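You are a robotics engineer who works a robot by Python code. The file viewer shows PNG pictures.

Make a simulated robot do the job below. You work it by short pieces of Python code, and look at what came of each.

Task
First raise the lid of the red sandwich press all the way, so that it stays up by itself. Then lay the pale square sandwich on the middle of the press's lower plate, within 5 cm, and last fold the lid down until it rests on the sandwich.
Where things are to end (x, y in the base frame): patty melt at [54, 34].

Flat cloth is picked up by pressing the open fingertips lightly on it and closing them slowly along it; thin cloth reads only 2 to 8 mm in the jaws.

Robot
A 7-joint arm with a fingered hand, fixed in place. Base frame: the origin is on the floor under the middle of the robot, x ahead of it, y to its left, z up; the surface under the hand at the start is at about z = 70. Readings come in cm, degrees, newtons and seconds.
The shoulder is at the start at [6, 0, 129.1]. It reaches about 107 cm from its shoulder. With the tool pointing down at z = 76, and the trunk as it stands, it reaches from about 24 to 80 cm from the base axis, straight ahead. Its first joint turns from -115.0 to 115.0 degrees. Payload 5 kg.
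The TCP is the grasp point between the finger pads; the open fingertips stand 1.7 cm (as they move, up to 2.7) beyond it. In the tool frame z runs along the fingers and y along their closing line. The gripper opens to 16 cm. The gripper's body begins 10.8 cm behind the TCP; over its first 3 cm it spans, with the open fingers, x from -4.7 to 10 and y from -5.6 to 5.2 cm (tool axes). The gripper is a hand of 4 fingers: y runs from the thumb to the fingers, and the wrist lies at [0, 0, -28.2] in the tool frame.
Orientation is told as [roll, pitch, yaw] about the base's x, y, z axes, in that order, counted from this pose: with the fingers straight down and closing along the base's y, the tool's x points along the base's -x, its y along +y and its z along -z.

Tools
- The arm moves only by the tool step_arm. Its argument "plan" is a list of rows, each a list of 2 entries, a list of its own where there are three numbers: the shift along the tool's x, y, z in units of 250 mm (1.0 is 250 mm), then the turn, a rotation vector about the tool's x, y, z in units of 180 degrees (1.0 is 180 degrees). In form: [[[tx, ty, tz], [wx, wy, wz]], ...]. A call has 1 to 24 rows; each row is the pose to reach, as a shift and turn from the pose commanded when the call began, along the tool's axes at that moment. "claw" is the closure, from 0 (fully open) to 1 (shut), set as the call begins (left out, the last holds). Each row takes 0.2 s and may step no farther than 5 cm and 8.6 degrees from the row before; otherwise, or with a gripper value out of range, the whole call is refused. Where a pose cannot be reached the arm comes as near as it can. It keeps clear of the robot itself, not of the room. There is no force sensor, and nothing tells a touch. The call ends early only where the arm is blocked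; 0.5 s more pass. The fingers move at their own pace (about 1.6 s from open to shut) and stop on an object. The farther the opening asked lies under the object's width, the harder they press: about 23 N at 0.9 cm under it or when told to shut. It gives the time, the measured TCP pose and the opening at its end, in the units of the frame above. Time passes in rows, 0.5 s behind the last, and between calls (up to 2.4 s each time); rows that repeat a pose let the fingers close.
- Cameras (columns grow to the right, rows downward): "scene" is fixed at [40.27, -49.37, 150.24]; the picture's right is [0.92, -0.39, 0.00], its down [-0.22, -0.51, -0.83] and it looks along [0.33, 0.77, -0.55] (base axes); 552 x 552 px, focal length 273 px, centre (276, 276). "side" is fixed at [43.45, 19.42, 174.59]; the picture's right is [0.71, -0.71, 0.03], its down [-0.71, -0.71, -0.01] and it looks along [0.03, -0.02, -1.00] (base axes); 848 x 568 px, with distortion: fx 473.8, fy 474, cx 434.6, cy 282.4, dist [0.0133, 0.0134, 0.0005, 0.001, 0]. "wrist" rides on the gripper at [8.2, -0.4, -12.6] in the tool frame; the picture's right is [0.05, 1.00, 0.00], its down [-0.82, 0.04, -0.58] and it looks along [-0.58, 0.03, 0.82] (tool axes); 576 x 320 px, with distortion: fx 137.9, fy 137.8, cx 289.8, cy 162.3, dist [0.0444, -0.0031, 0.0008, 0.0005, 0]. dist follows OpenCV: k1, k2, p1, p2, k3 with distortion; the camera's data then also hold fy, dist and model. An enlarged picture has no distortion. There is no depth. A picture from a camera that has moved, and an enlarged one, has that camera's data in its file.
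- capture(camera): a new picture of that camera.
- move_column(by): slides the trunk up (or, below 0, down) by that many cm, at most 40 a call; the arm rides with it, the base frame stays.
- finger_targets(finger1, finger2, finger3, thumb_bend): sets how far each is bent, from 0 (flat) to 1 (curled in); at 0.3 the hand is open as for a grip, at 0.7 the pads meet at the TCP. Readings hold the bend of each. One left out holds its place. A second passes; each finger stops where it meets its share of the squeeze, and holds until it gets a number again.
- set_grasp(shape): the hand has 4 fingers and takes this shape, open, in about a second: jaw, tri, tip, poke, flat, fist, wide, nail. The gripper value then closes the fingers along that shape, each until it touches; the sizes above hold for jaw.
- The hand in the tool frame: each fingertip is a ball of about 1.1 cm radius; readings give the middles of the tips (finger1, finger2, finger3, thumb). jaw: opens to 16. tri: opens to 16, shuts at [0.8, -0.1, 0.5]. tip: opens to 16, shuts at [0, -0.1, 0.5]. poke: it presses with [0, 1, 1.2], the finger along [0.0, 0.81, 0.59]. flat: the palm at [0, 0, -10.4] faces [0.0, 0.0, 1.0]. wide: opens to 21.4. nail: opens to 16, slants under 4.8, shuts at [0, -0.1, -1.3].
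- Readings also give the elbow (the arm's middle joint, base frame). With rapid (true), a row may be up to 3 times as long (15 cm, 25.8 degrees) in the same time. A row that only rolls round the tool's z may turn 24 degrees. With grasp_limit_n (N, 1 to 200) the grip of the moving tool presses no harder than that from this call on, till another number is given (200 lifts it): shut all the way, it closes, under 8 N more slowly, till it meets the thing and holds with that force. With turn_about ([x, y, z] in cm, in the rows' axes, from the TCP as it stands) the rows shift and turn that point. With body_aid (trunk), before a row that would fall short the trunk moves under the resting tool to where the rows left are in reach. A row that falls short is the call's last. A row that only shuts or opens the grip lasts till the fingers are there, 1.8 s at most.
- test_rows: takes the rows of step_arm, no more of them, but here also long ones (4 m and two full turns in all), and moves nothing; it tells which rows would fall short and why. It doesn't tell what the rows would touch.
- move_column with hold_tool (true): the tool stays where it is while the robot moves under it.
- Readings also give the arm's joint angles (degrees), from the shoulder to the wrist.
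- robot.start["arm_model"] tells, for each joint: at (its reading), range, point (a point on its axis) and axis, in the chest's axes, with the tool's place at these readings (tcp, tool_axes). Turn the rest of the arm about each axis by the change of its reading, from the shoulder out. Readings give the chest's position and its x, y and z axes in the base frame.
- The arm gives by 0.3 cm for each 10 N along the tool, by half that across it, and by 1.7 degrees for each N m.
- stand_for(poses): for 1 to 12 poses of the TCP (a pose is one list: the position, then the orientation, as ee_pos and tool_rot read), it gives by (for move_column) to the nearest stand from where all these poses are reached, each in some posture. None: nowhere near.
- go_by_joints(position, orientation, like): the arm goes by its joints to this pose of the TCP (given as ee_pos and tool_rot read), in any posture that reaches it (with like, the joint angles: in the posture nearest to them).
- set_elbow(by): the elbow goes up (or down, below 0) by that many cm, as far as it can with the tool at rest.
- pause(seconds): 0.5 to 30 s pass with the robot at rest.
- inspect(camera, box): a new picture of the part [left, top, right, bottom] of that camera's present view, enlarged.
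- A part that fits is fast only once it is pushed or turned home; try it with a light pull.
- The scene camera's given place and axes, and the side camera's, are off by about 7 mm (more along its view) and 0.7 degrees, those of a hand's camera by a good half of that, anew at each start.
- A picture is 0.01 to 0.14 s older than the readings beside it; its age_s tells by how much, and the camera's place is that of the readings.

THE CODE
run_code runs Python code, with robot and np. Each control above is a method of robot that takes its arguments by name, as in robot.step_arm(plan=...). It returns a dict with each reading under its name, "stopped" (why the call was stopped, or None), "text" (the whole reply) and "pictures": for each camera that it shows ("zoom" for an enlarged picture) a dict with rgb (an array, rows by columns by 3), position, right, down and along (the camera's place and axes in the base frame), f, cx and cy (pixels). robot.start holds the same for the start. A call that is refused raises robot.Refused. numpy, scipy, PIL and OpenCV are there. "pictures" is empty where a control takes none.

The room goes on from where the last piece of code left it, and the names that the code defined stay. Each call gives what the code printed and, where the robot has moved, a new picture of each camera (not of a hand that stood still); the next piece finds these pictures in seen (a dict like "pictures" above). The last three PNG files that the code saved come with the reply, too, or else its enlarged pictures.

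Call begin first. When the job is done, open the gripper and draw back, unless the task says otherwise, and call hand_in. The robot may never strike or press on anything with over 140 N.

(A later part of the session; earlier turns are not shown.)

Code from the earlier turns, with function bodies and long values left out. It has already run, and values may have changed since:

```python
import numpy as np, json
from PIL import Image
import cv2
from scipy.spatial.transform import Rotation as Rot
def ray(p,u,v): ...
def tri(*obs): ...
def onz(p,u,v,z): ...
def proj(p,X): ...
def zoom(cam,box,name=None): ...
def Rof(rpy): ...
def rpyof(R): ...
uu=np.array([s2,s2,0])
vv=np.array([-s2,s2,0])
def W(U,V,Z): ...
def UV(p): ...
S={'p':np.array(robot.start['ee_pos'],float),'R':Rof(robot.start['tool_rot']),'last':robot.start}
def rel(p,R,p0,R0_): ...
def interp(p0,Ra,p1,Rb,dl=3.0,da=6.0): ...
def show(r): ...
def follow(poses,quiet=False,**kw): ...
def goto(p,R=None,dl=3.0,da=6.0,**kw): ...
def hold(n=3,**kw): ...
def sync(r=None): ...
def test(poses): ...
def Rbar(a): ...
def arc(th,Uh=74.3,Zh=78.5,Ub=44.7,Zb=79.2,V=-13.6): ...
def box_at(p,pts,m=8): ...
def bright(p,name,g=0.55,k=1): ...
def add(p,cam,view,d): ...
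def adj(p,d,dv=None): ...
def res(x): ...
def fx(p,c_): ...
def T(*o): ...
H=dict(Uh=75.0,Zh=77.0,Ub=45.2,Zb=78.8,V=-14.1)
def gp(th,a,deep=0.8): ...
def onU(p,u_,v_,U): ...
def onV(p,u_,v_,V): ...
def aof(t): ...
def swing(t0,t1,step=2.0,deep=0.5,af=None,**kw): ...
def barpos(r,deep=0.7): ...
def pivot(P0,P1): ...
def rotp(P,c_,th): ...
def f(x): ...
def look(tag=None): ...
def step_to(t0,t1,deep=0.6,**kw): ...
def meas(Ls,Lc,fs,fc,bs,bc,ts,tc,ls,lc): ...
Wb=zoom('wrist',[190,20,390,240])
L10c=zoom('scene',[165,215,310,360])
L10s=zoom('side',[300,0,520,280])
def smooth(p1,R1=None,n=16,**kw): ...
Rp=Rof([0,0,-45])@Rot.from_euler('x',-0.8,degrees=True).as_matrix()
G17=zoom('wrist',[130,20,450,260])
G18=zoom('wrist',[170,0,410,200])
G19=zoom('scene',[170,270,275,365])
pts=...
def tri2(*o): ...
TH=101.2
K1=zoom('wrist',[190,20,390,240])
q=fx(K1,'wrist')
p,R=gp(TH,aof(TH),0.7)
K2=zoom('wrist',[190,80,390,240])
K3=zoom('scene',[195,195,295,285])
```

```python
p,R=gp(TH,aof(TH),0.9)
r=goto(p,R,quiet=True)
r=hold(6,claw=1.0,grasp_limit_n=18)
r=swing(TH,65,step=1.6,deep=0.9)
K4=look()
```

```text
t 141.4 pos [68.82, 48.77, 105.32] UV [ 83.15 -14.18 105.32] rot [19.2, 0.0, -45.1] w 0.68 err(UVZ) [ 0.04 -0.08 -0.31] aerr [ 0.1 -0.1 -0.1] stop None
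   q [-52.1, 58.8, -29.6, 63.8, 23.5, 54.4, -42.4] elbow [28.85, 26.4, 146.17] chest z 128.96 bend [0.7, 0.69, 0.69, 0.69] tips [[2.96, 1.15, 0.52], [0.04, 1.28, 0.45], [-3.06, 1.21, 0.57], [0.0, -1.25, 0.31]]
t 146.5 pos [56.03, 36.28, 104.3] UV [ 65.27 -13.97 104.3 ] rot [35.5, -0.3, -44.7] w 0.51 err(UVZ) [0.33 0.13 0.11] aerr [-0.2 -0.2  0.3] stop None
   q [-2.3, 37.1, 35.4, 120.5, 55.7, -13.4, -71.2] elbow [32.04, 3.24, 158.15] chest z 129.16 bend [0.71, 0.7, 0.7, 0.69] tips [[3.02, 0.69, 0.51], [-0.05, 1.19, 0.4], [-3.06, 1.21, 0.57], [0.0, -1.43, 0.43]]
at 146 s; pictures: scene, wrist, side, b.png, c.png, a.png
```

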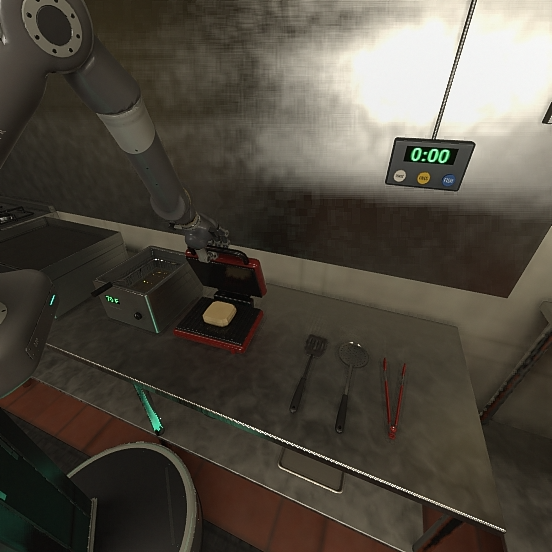

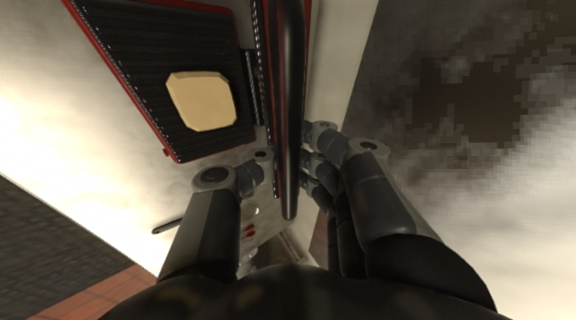

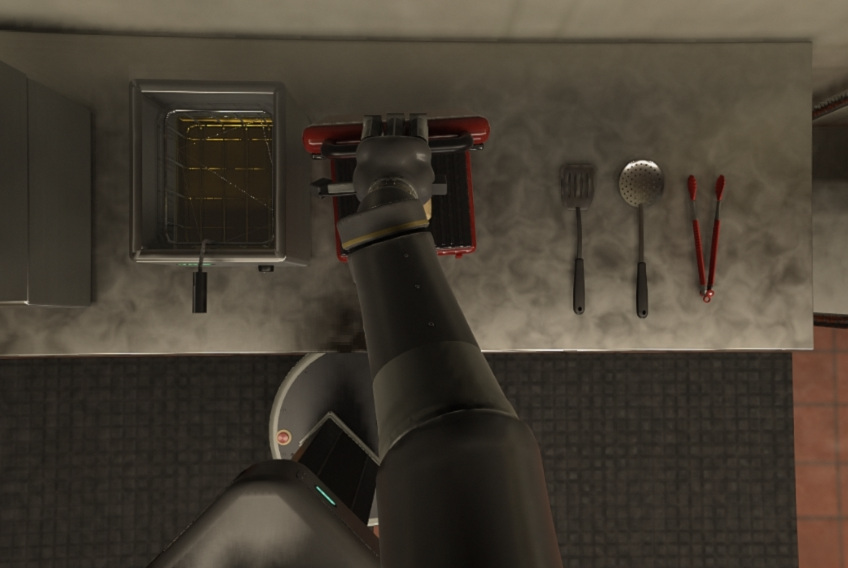

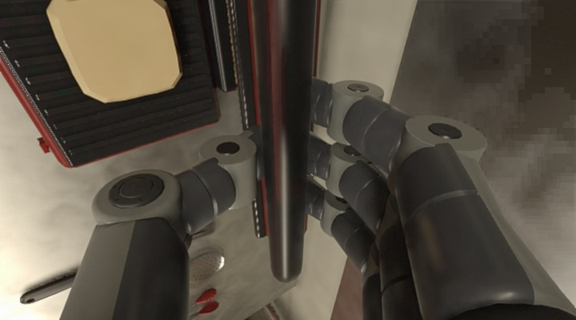

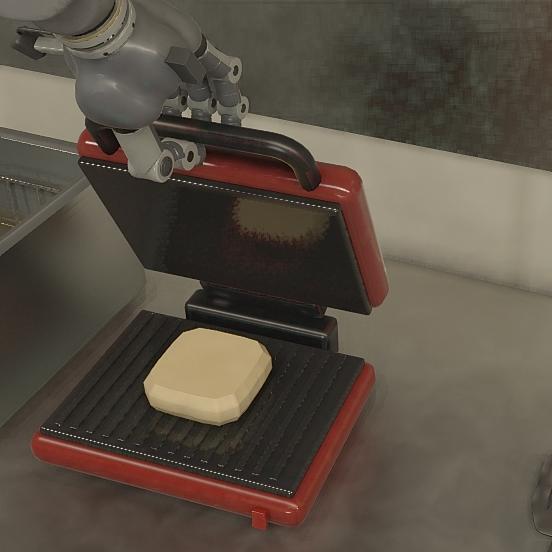

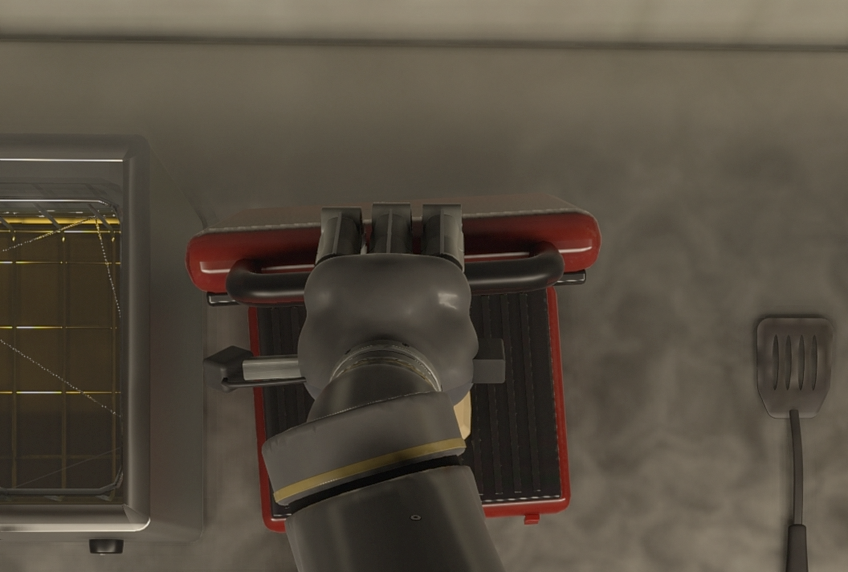

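```python
_,Kc,Ks=K4
fr=T((Ks,'side',561,498),(Kc,'scene',293,494));fl=T((Ks,'side',272,516),(Kc,'scene',41,432));print(fr,fl)
br=UV(onz(fx(Kc,'scene'),364,360,75.75));bl=UV(onz(fx(Kc,'scene'),143,310,75.75));print(br,bl)
pc2=(fr[0]+fl[0]+br+bl)/4;d=fl[0]-fr[0];d2=bl-br;print(pc2,W(*pc2),np.degrees(np.arctan2(-d[0],d[1])),np.degrees(np.arctan2(-d2[0],d2[1])))
print('upper plate front corners',T((Ks,'side',584,283),(Kc,'scene',341,210)),T((Ks,'side',209,305),(Kc,'scene',78,161)))
print('bar now',barpos(r,1.2))
```

```text
(array([ 53.06, -28.1 ,  75.56]), [0.07, 0.07]) (array([51.19, -0.71, 75.35]), [0.01, 0.01])
[ 73.07 -26.57  75.75] [71.61  0.91 75.75]
[ 62.2325 -13.6175  75.6025] [53.63404935 34.37599617 75.6025    ] 3.9056991370721375 3.0412395104649104
upper plate front corners (array([ 66.83, -27.33,  98.89]), [0.25, 0.25]) (array([64.61, -0.18, 99.53]), [0.02, 0.02])
bar now [ 64.58 -13.96 105.28]
at 146 s; pictures: none, as the robot has not moved
```

```python
PF=dict(C=W(62.25,-13.6,0),psi=3.5,lat=-0.5,hu=12.95,Zh=77.55,du=-29.7,dz=1.07)
def gp2(th,deep=1.25,a=None,psi_h=None):
    Rz=Rot.from_euler('z',PF['psi'],degrees=True).as_matrix();t=np.radians(th)
    loc=W(PF['hu']+PF['du']*np.cos(t)+PF['dz']*np.sin(t),PF['lat'],PF['Zh']-PF['du']*np.sin(t)+PF['dz']*np.cos(t))
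    R=Rot.from_euler('z',PF['psi'] if psi_h is None else psi_h,degrees=True).as_matrix()@Rbar(aof(th) if a is None else a)
    return PF['C']+Rz@loc+deep*R[:,2],R
for t in (65,66,67): print(t,UV(gp2(t)[0]),UV(S['p']))
ps=[gp2(t,psi_h=min(3.5,0.7*(i+1))) for i,t in enumerate(np.linspace(65,40,19))]
r=follow(ps,grasp_limit_n=14)
K5=look()
```

```text
65 [ 64.37 -13.97 103.9 ] [ 64.94 -14.1  104.19]
66 [ 64.84 -13.94 104.09] [ 64.94 -14.1  104.19]
67 [ 65.31 -13.91 104.28] [ 64.94 -14.1  104.19]
t 150.7 pos [48.91, 27.92, 96.81] UV [ 54.33 -14.84  96.81] rot [46.9, -0.3, -41.8] w 0.28 err(UVZ) [ 0.23 -0.24  0.2 ] aerr [-0.1 -0.3 -0.3] stop None
   q [29.2, 64.1, 50.7, 139.6, 19.4, -47.8, -55.0] elbow [38.48, -14.42, 144.2] chest z 129.49 bend [0.72, 0.71, 0.7, 0.69] tips [[2.96, 0.61, 0.39], [-0.03, 0.9, 0.55], [-3.02, 1.0, 0.46], [-0.03, -1.27, 0.24]]
at 151 s; pictures: scene, wrist, side, b.png, c.png, a.png
```

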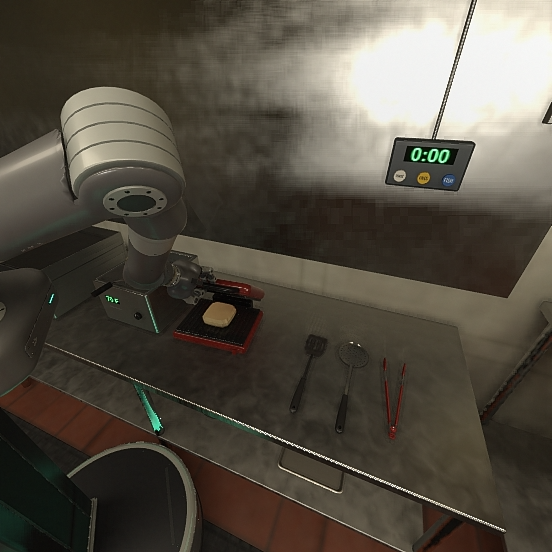

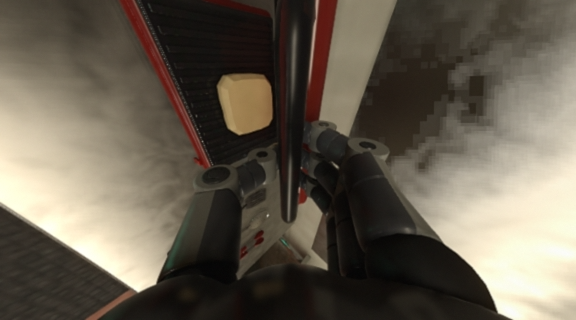

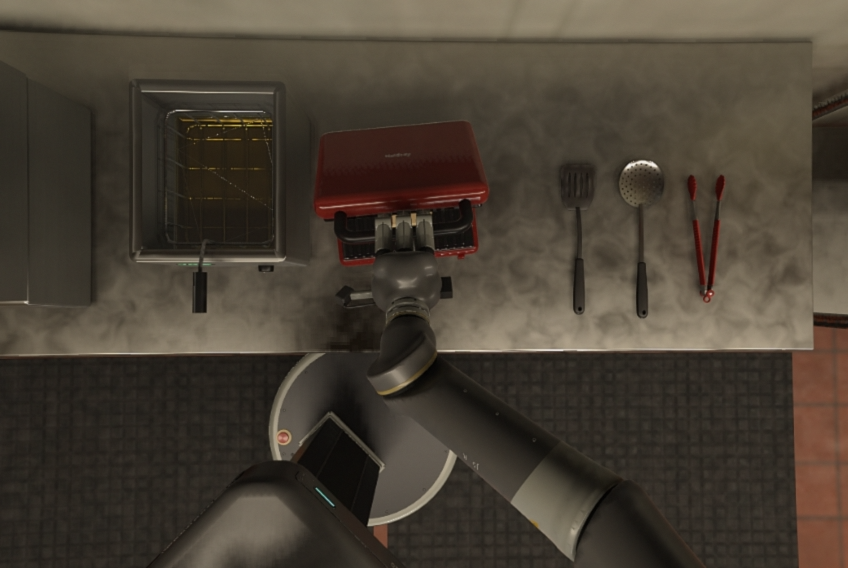

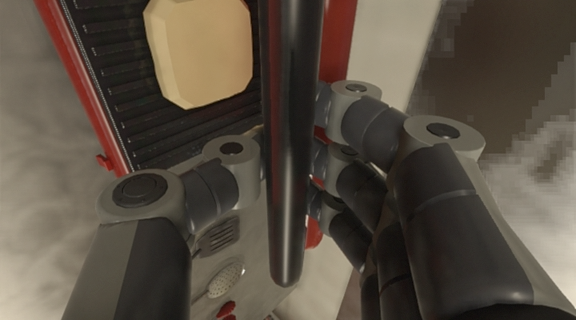

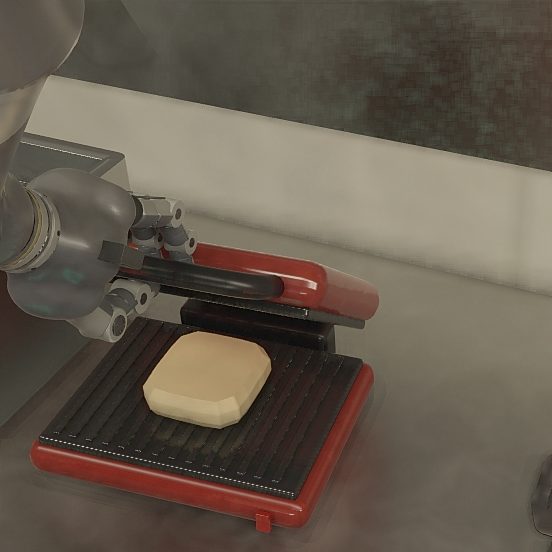

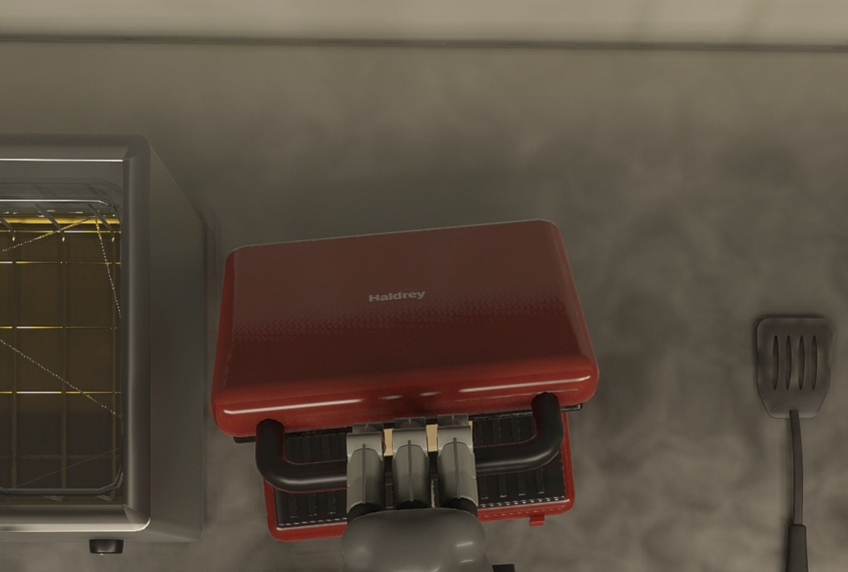

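```python
_,Kc,Ks=K5
fr=T((Ks,'side',567,499),(Kc,'scene',295,497));fl=T((Ks,'side',277,526),(Kc,'scene',40,440));print(fr,fl)
br=UV(onz(fx(Kc,'scene'),363,360,75.75));bl=UV(onz(fx(Kc,'scene'),139,317,75.75));print(br,bl)
pc3=(fr[0]+fl[0]+br+bl)/4;d=fl[0]-fr[0];d2=bl-br;ps3=(np.degrees(np.arctan2(-d[0],d[1]))+np.degrees(np.arctan2(-d2[0],d2[1])))/2;print(pc3,W(*pc3),ps3)
bn=barpos(r,1.4);print('bar now',bn)
Rz=Rot.from_euler('z',ps3,degrees=True).as_matrix()
loc=UV(Rz.T@(W(*bn)-W(pc3[0],pc3[1],0)));print(loc,np.hypot(loc[0]-12.95,loc[2]-77.55))
PF.update(C=W(pc3[0],pc3[1],0),psi=ps3,lat=loc[1])
for t in (39,40,41): print(t,UV(gp2(t,1.5)[0]),UV(S['p']))
```

```text
(array([ 52.87, -28.56,  75.6 ]), [0.07, 0.07]) (array([50.3 , -1.2 , 75.22]), [0.04, 0.04])
[ 73.03 -26.47  75.75] [70.32  0.59 75.75]
[ 61.63 -13.91  75.58] [53.41484625 33.7431356  75.58      ] 5.542591480939233
bar now [ 53.31 -14.89  97.77]
[-8.38 -0.17 97.77] 29.390768958977578
39 [ 53.33 -14.89  96.05] [ 54.09 -14.6   96.61]
40 [ 53.66 -14.85  96.43] [ 54.09 -14.6   96.61]
41 [ 54.01 -14.82  96.81] [ 54.09 -14.6   96.61]
at 151 s; pictures: none, as the robot has not moved
```

```python
ps=[gp2(t,1.7,psi_h=min(PF['psi'],3.5+0.5*(i+1))) for i,t in enumerate(np.linspace(40,19,17))]
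r=follow(ps)
def look2():
    a_=zoom('wrist',[150,0,390,240]);bright(a_,'b.png',0.7)
    c_=zoom('scene',[165,265,280,365]);bright(c_,'c.png',0.7)
    s_=zoom('side',[310,100,510,310]);bright(s_,'a.png',0.8)
    return a_,c_,s_
K6=look2()
```

```text
t 154.7 pos [45.3, 23.42, 87.41] UV [ 48.59 -15.47  87.41] rot [56.6, -0.3, -39.6] w 0.0 err(UVZ) [ 0.25 -0.1   0.12] aerr [-0.  -0.4 -0.1] stop None
   q [42.5, 88.5, 35.9, 135.2, -15.4, -53.4, -56.1] elbow [36.07, -24.63, 128.25] chest z 130.47 bend [0.72, 0.71, 0.71, 0.7] tips [[2.94, 0.57, 0.39], [-0.03, 0.9, 0.55], [-2.96, 0.65, 0.57], [-0.02, -1.06, 0.25]]
at 155 s; pictures: scene, wrist, side, b.png, c.png, a.png
```

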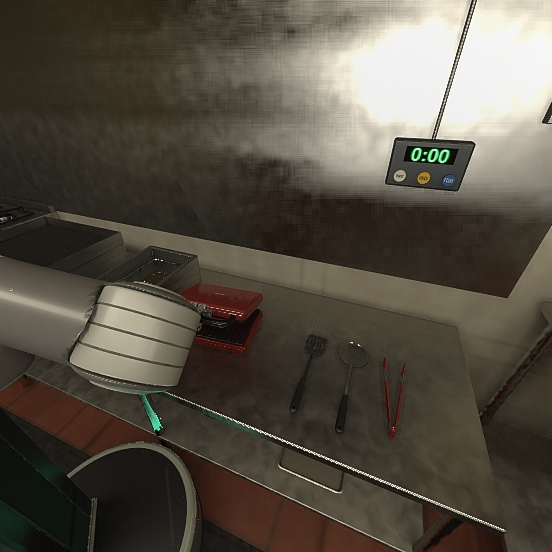

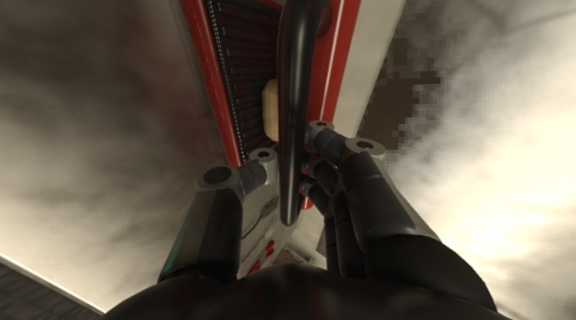

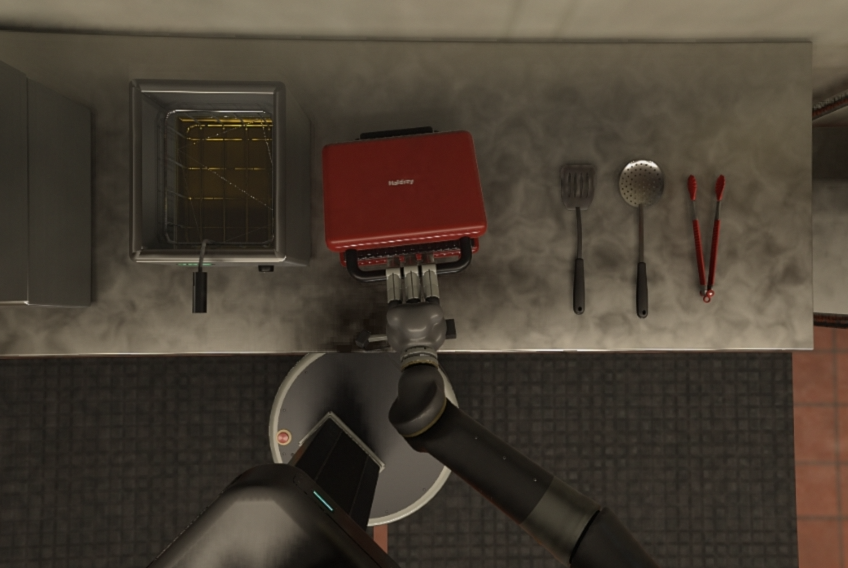

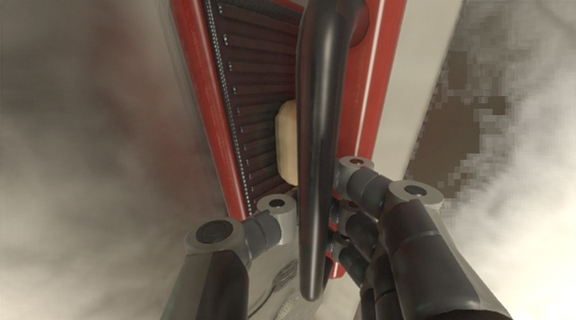

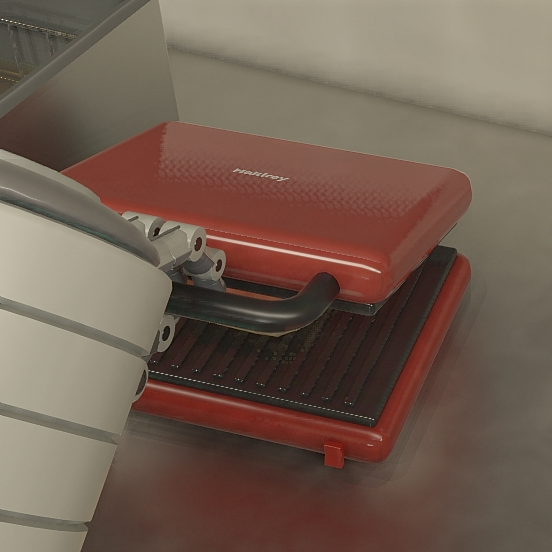

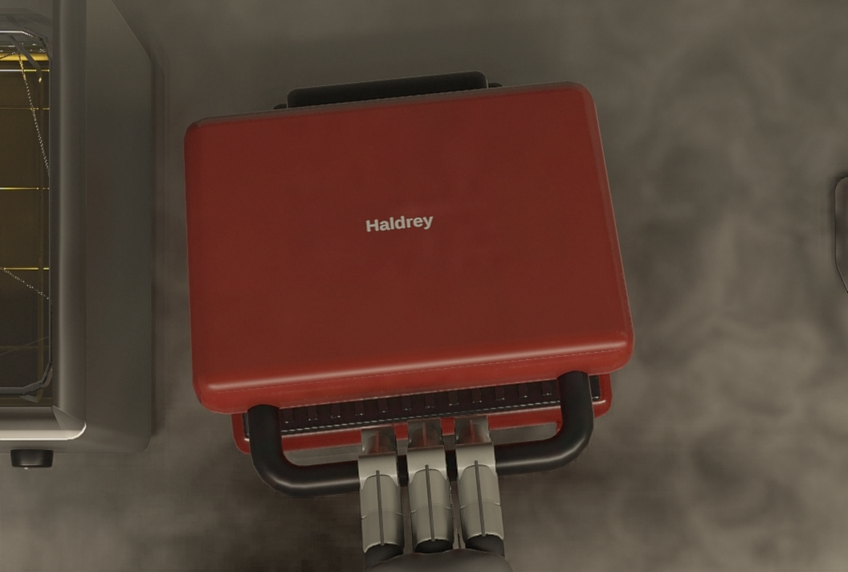

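```python
r=follow([gp2(t,1.6,a=56.5) for t in np.linspace(18.2,15,5)])
def barpix():
    p=robot.inspect(camera='wrist',box=[190,80,390,240])['pictures']['zoom'];return p
ims=[barpix()['rgb']]
for cl in [0.93,0.86,0.78,0.70]:
    r=hold(2,claw=cl,quiet=True);print(cl,r['width'],r['ee_pos'],r['fingertips'])
    ims.append(barpix()['rgb'])
st=np.hstack([im[:,170:400] for im in ims]);Image.fromarray(((st/255.)**0.7*255).astype(np.uint8)).save('d.png')
K7c=zoom('scene',[165,265,280,365]);bright(K7c,'c.png',0.7)
```

```text
t 156.0 pos [44.98, 22.9, 85.52] UV [ 48.   -15.61  85.52] rot [56.7, -0.4, -39.7] w 0.0 err(UVZ) [ 0.41 -0.17  0.13] aerr [-0.1 -0.4 -0.2] stop None
   q [43.1, 90.8, 33.9, 133.4, -18.4, -53.6, -55.6] elbow [35.9, -24.59, 126.61] chest z 130.47 bend [0.72, 0.71, 0.71, 0.71] tips [[2.94, 0.57, 0.39], [-0.03, 0.9, 0.55], [-2.96, 0.65, 0.57], [-0.02, -1.06, 0.25]]
0.93 1.2 [44.66, 22.81, 85.31] [[2.99, 1.02, 0.39], [0.01, 1.34, 0.55], [-2.94, 1.33, 0.51], [0.01, -1.8, 0.35]]
0.86 2.57 [44.56, 22.83, 85.4] [[3.02, 2.26, 0.63], [0.06, 2.12, 0.51], [-2.98, 2.13, 0.63], [-0.03, -2.63, 0.38]]
0.78 3.78 [44.57, 22.83, 85.36] [[2.95, 2.83, 0.6], [0.04, 2.79, 0.59], [-3.0, 2.88, 0.67], [-0.03, -3.29, 0.44]]
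0.7 4.91 [44.55, 22.79, 85.39] [[2.97, 3.45, 0.63], [0.05, 3.41, 0.6], [-2.97, 3.42, 0.54], [0.0, -3.81, 0.4]]
at 161 s; pictures: scene, wrist, side, d.png, c.png
```

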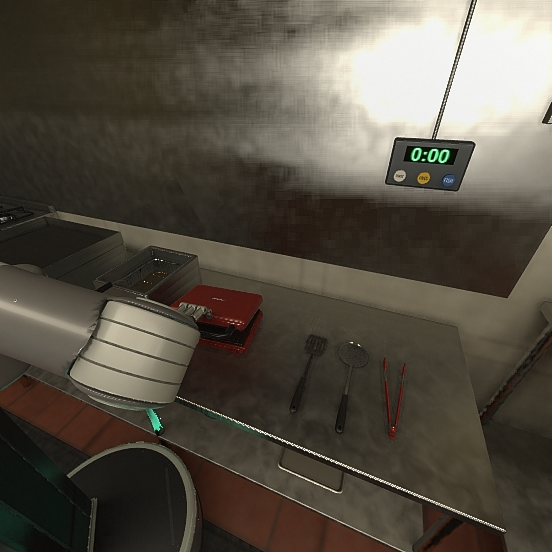

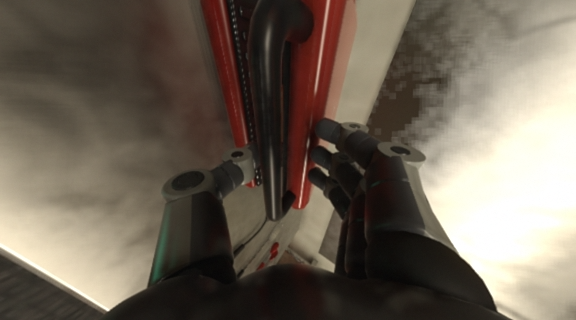

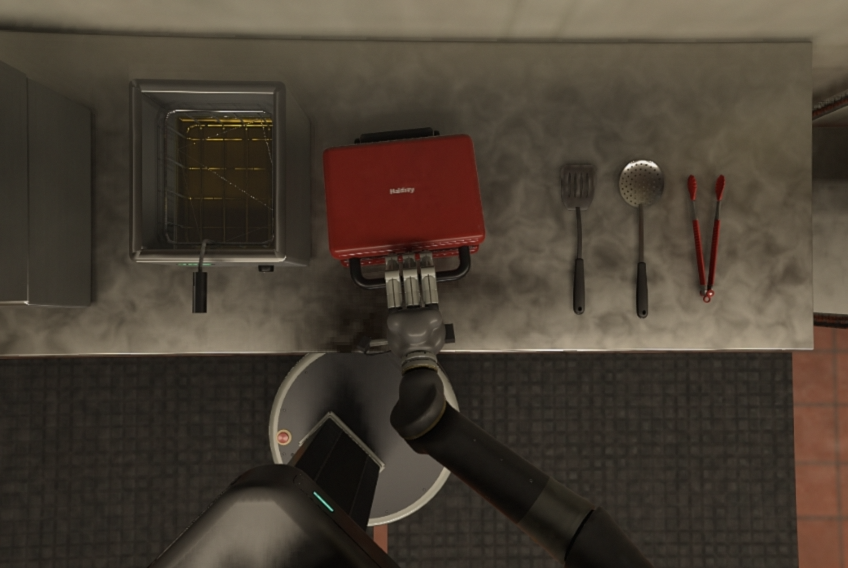

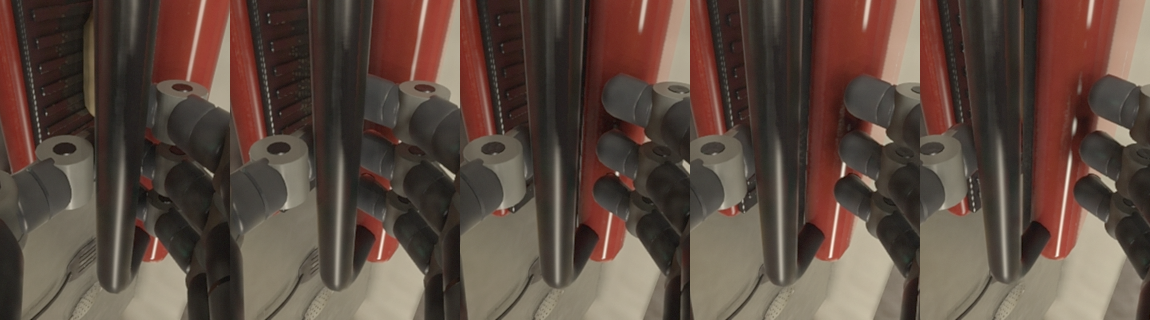

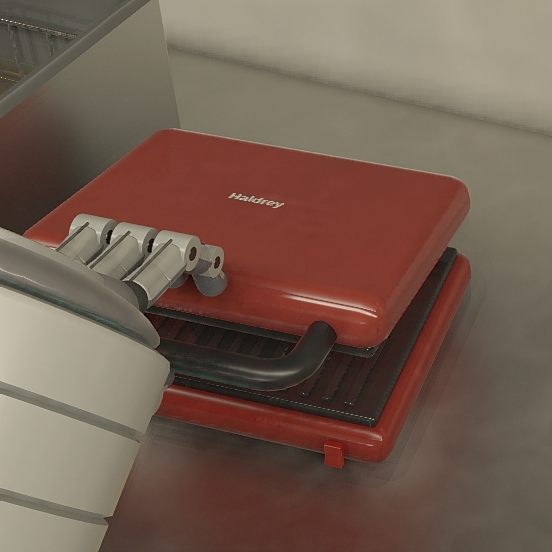

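```python
ims=[barpix()['rgb']];cs=[]
Rr=S['R'].copy()
for k in range(3):
    r=follow([(S['p']-0.3*Rr[:,1]-0.05*Rr[:,2],Rr),(S['p']-0.6*Rr[:,1]-0.1*Rr[:,2],Rr),(S['p']-0.6*Rr[:,1]-0.1*Rr[:,2],Rr)],quiet=True);print(UV(r['ee_pos']),r['fingertips'][3])
    ims.append(barpix()['rgb']);cs.append(zoom('scene',[205,305,265,360])['rgb'])
st=np.hstack([im[:,150:400] for im in ims]);Image.fromarray(((st/255.)**0.7*255).astype(np.uint8)).save('d.png')
st=np.hstack([cv2.resize(im,(400,400)) for im in cs]);Image.fromarray(((st/255.)**0.7*255).astype(np.uint8)).save('e.png')
```

```text
[ 47.04 -15.52  85.08] [0.0, -3.51, 0.38]
[ 46.77 -15.44  84.47] [0.0, -3.51, 0.38]
[ 46.41 -15.46  83.94] [0.0, -3.51, 0.38]
at 163 s; pictures: scene, wrist, side, d.png, e.png
```

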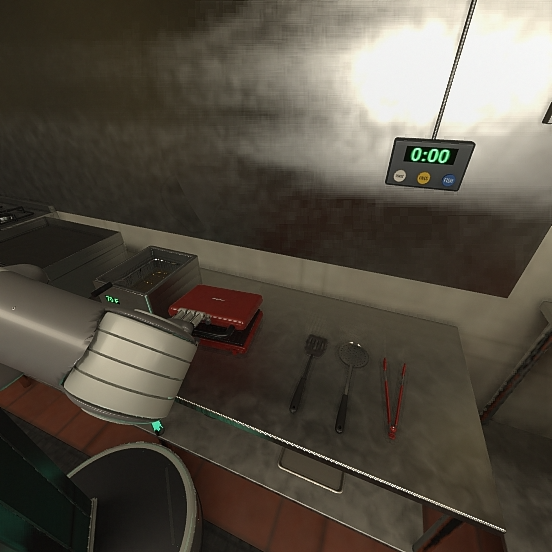

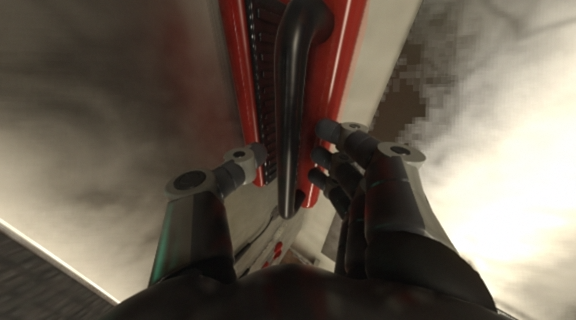

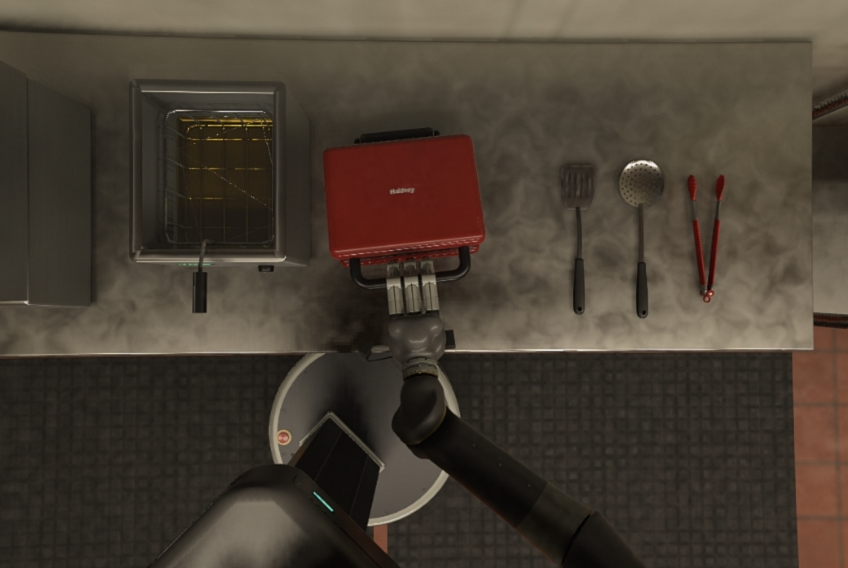

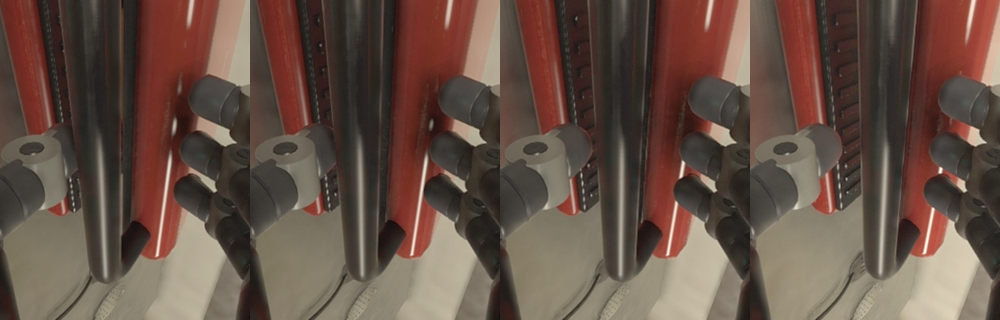

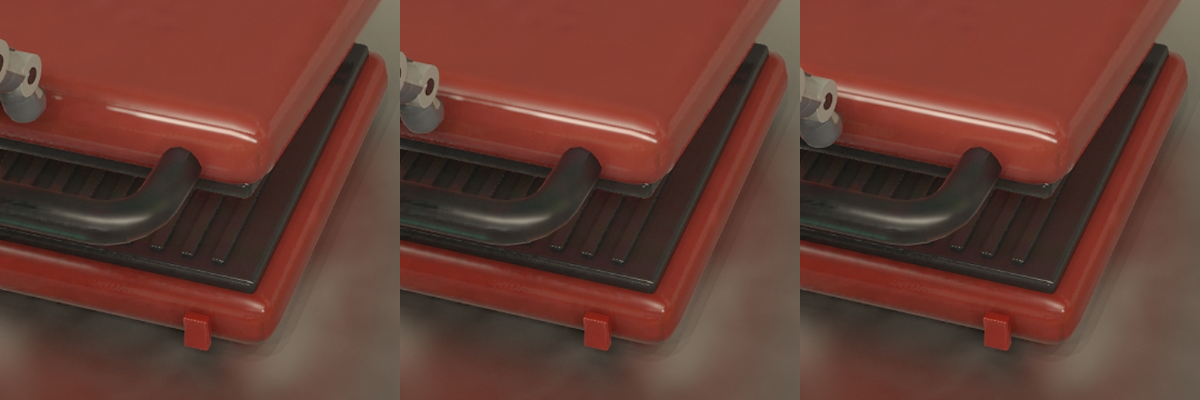

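```python
Rr=S['R'].copy();p1=S['p']-4.5*Rr[:,2]
t_=test([(p1,Rr),(W(42,-22,92),Rbar(35)),(W(45,-42,94),Rbar(10))])
if t_['text'].startswith('every'):
    r=goto(p1,Rr,dl=1.0)
    M1=zoom('wrist',[200,20,380,230]);bright(M1,'b.png',0.6)
```

```text
every row is in reach
fingertips at the last pose, as now bent (base frame): [[61.9, 6.8, 94.0], [64.0, 4.6, 94.0], [66.1, 2.5, 94.0], [59.1, -0.3, 93.0]]
t 164.4 pos [41.31, 18.78, 86.45] UV [ 42.49 -15.93  86.45] rot [56.6, -0.1, -39.4] w 4.81 err(UVZ) [-0.12 -0.   -0.09] aerr [ 0.  -0.1  0.1] stop None
   q [49.2, 88.0, 28.6, 138.7, -25.8, -53.4, -54.3] elbow [32.67, -28.28, 128.51] chest z 130.33 bend [0.58, 0.58, 0.58, 0.58] tips [[2.97, 3.45, 0.63], [0.05, 3.41, 0.6], [-2.97, 3.42, 0.54], [0.0, -3.51, 0.38]]
at 164 s; pictures: scene, wrist, side, b.png
```

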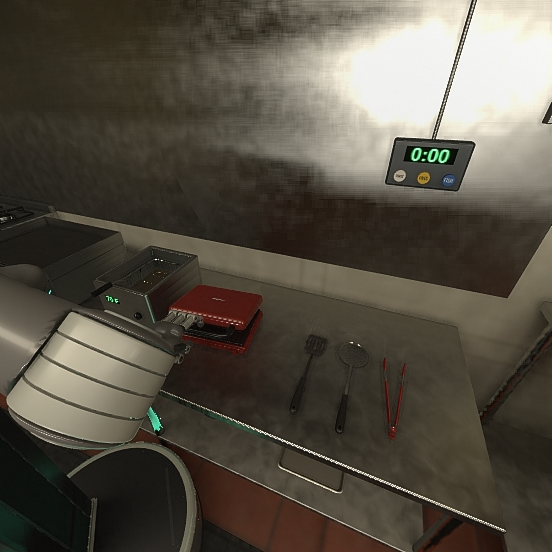

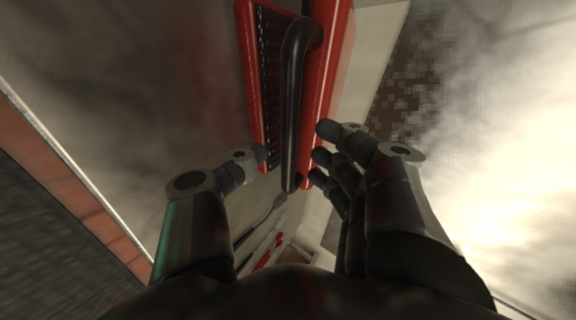

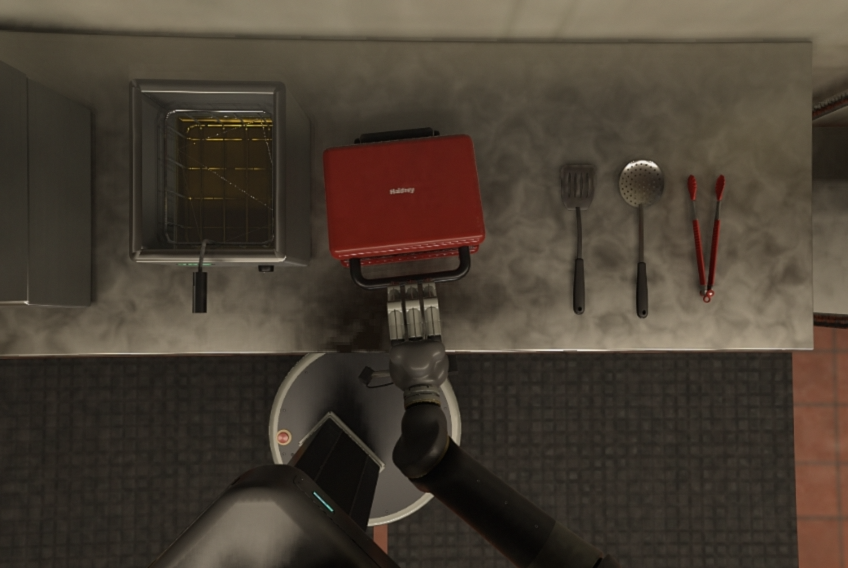

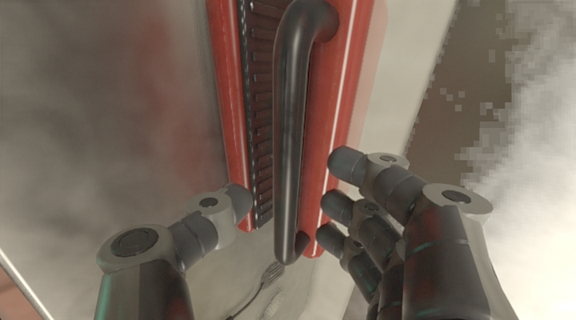

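```python
pa=(W(39,-22,87),Rbar(60));pb=(W(39,-27,82),Rbar(84))
t_=test([pa,pb])
if t_['text'].startswith('every'):
    r=goto(*pa,dl=1.5,da=3)
    r=goto(*pb,dl=1.5,da=3)
    r=hold(1)
    w=robot.capture(camera='wrist')['pictures']['wrist']
    bp=box_at(w,[W(i,j,k) for i in(55,68) for j in(-21,-7) for k in (75,83)],6);print(bp)
    M2=zoom('wrist',bp)
    im=np.rot90(((M2['rgb']/255.)**0.55*255).astype(np.uint8));Image.fromarray(cv2.resize(im,None,fx=1.6,fy=1.6,interpolation=cv2.INTER_CUBIC)).save('b.png')
```

```text
every row is in reach
fingertips at the last pose, as now bent (base frame): [[45.3, 11.3, 85.4], [47.4, 9.2, 85.3], [49.5, 7.1, 85.3], [46.7, 8.5, 78.3]]
t 165.8 pos [43.14, 11.99, 86.91] UV [ 38.98 -22.03  86.91] rot [60.2, -0.1, -44.8] w 4.81 err(UVZ) [-0.02 -0.03 -0.09] aerr [ 0.1 -0.2  0.2] stop None
   q [59.7, 86.6, 25.5, 136.7, -40.2, -50.2, -46.8] elbow [27.11, -32.53, 129.02] chest z 130.55 bend [0.58, 0.58, 0.58, 0.58] tips [[2.97, 3.45, 0.63], [0.05, 3.41, 0.6], [-2.97, 3.42, 0.54], [0.0, -3.51, 0.38]]
t 167.9 pos [46.77, 8.5, 81.86] UV [ 39.08 -27.06  81.86] rot [83.9, -0.1, -44.7] w 4.81 err(UVZ) [ 0.08 -0.06 -0.14] aerr [-0.1 -0.   0.3] stop None
   q [68.0, 104.6, 21.1, 109.3, -85.1, -61.8, -10.6] elbow [21.18, -33.05, 117.25] chest z 130.5 bend [0.58, 0.58, 0.58, 0.58] tips [[2.97, 3.45, 0.63], [0.05, 3.41, 0.6], [-2.97, 3.42, 0.54], [0.0, -3.51, 0.38]]
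t 168.2 pos [46.77, 8.5, 81.86] UV [ 39.08 -27.06  81.86] rot [83.9, -0.1, -44.8] w 4.81 err(UVZ) [ 0.08 -0.06 -0.14] aerr [-0.1 -0.   0.2] stop None
   q [68.0, 104.6, 21.1, 109.4, -85.0, -61.7, -10.8] elbow [21.18, -33.05, 117.25] chest z 130.5 bend [0.58, 0.58, 0.58, 0.58] tips [[2.97, 3.45, 0.63], [0.05, 3.41, 0.6], [-2.97, 3.42, 0.54], [0.0, -3.51, 0.38]]
[247, 0, 330, 86]
at 168 s; pictures: scene, wrist, side, b.png
```

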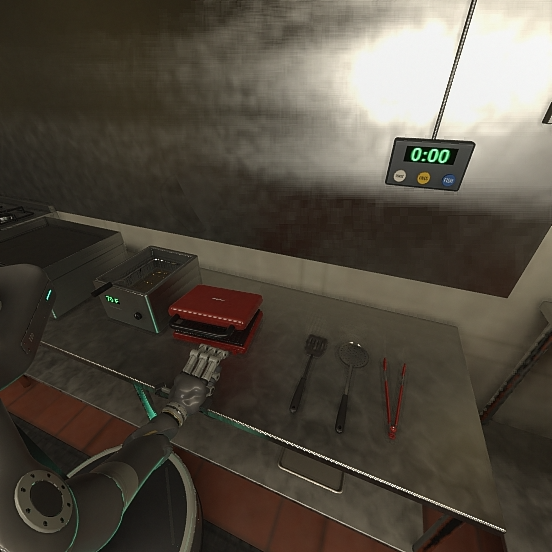

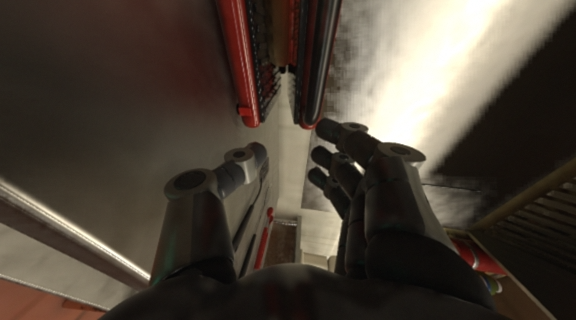

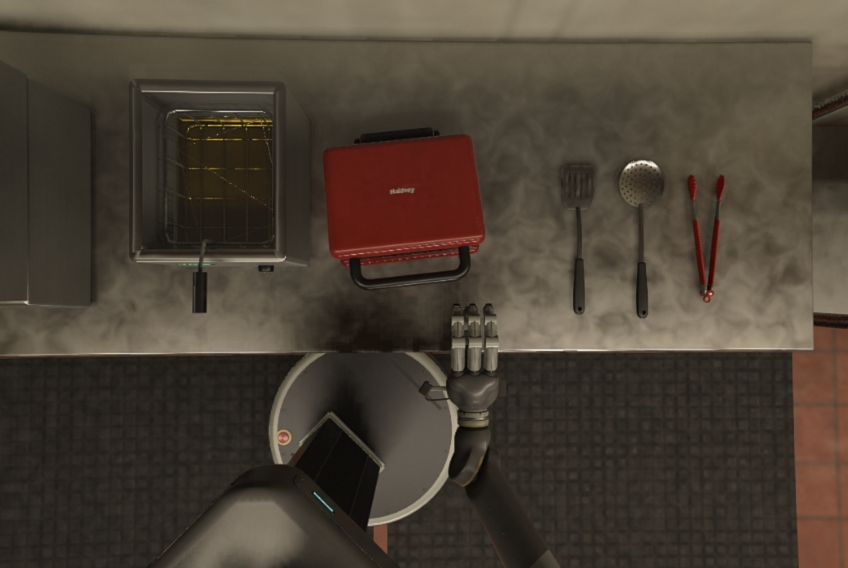

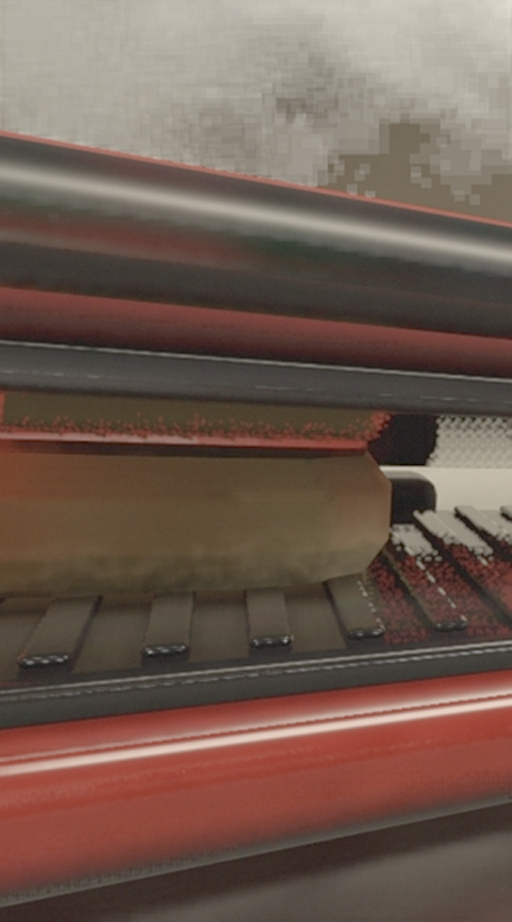

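```python
M3=zoom('wrist',[262,35,312,85])
im=np.rot90(((M3['rgb']/255.)**0.5*255).astype(np.uint8));Image.fromarray(cv2.resize(im,None,fx=1.6,fy=1.6,interpolation=cv2.INTER_CUBIC)).save('b.png')
pa=(W(39,-36,92),Rbar(55));pb=(W(42,-46,104),Rbar(15));pc_=(W(42,-48,112),Rbar(5))
t_=test([pa,pb,pc_])
if t_['text'].startswith('every'):
    r=goto(*pa,dl=2,da=4)
    r=goto(*pb,dl=2.5,da=5)
    r=goto(*pc_,claw=0.0)
    r=hold(3)
    robot.pause(seconds=3)
    N1=zoom('scene',[165,265,280,365]);bright(N1,'c.png',0.7)
    N2=zoom('side',[310,100,510,310]);bright(N2,'a.png',0.8)
```

```text
every row is in reach
fingertips at the last pose, as now bent (base frame): [[64.0, 0.4, 111.7], [66.1, -1.8, 111.7], [68.2, -3.9, 111.7], [61.1, -6.7, 111.3]]
t 170.3 pos [53.04, 2.36, 92.08] UV [ 39.17 -35.84  92.08] rot [54.9, 0.1, -45.1] w 4.81 err(UVZ) [0.17 0.16 0.08] aerr [ 0.   0.1 -0.1] stop None
   q [60.7, 67.7, 32.8, 129.5, -58.0, -31.7, -20.2] elbow [26.03, -31.31, 142.1] chest z 130.66 bend [0.58, 0.58, 0.58, 0.58] tips [[2.97, 3.45, 0.63], [0.05, 3.41, 0.6], [-2.97, 3.42, 0.54], [0.0, -3.51, 0.38]]
t 172.4 pos [62.22, -2.92, 103.95] UV [ 41.93 -46.06 103.95] rot [14.8, 0.1, -45.0] w 4.86 err(UVZ) [-0.07 -0.06 -0.05] aerr [-0.1  0.2  0. ] stop None
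   q [51.6, 50.2, 55.9, 108.9, -59.7, 43.8, -28.4] elbow [27.86, -22.41, 153.4] chest z 130.67 bend [0.58, 0.58, 0.58, 0.58] tips [[2.97, 3.45, 0.63], [0.05, 3.41, 0.6], [-2.97, 3.42, 0.54], [-0.01, -3.76, 0.36]]
t 173.5 pos [63.55, -4.31, 111.75] UV [ 41.89 -47.98 111.75] rot [5.5, 0.0, -45.0] w 15.94 err(UVZ) [-0.11  0.02 -0.25] aerr [ 0.4 -0.4 -0. ] stop None
   q [46.8, 44.7, 57.0, 98.6, -58.2, 65.6, -39.3] elbow [28.38, -18.62, 156.64] chest z 130.41 bend [0.3, 0.31, 0.31, 0.32] tips [[3.01, 8.99, 0.68], [0.03, 9.0, 0.74], [-2.97, 8.87, 0.69], [0.04, -8.91, 0.61]]
t 174.2 pos [63.53, -4.31, 111.78] UV [ 41.87 -47.97 111.78] rot [5.2, -0.1, -44.9] w 15.94 err(UVZ) [-0.13  0.03 -0.22] aerr [ 0.1 -0.2  0.1] stop None
   q [46.9, 44.7, 57.0, 98.7, -58.2, 65.5, -39.3] elbow [28.38, -18.62, 156.64] chest z 130.41 bend [0.3, 0.3, 0.3, 0.26] tips [[2.96, 8.97, 0.61], [-0.04, 9.03, 0.54], [-2.99, 9.07, 0.65], [-0.02, -9.33, 0.44]]
at 177 s; pictures: scene, wrist, side, b.png, c.png, a.png
```

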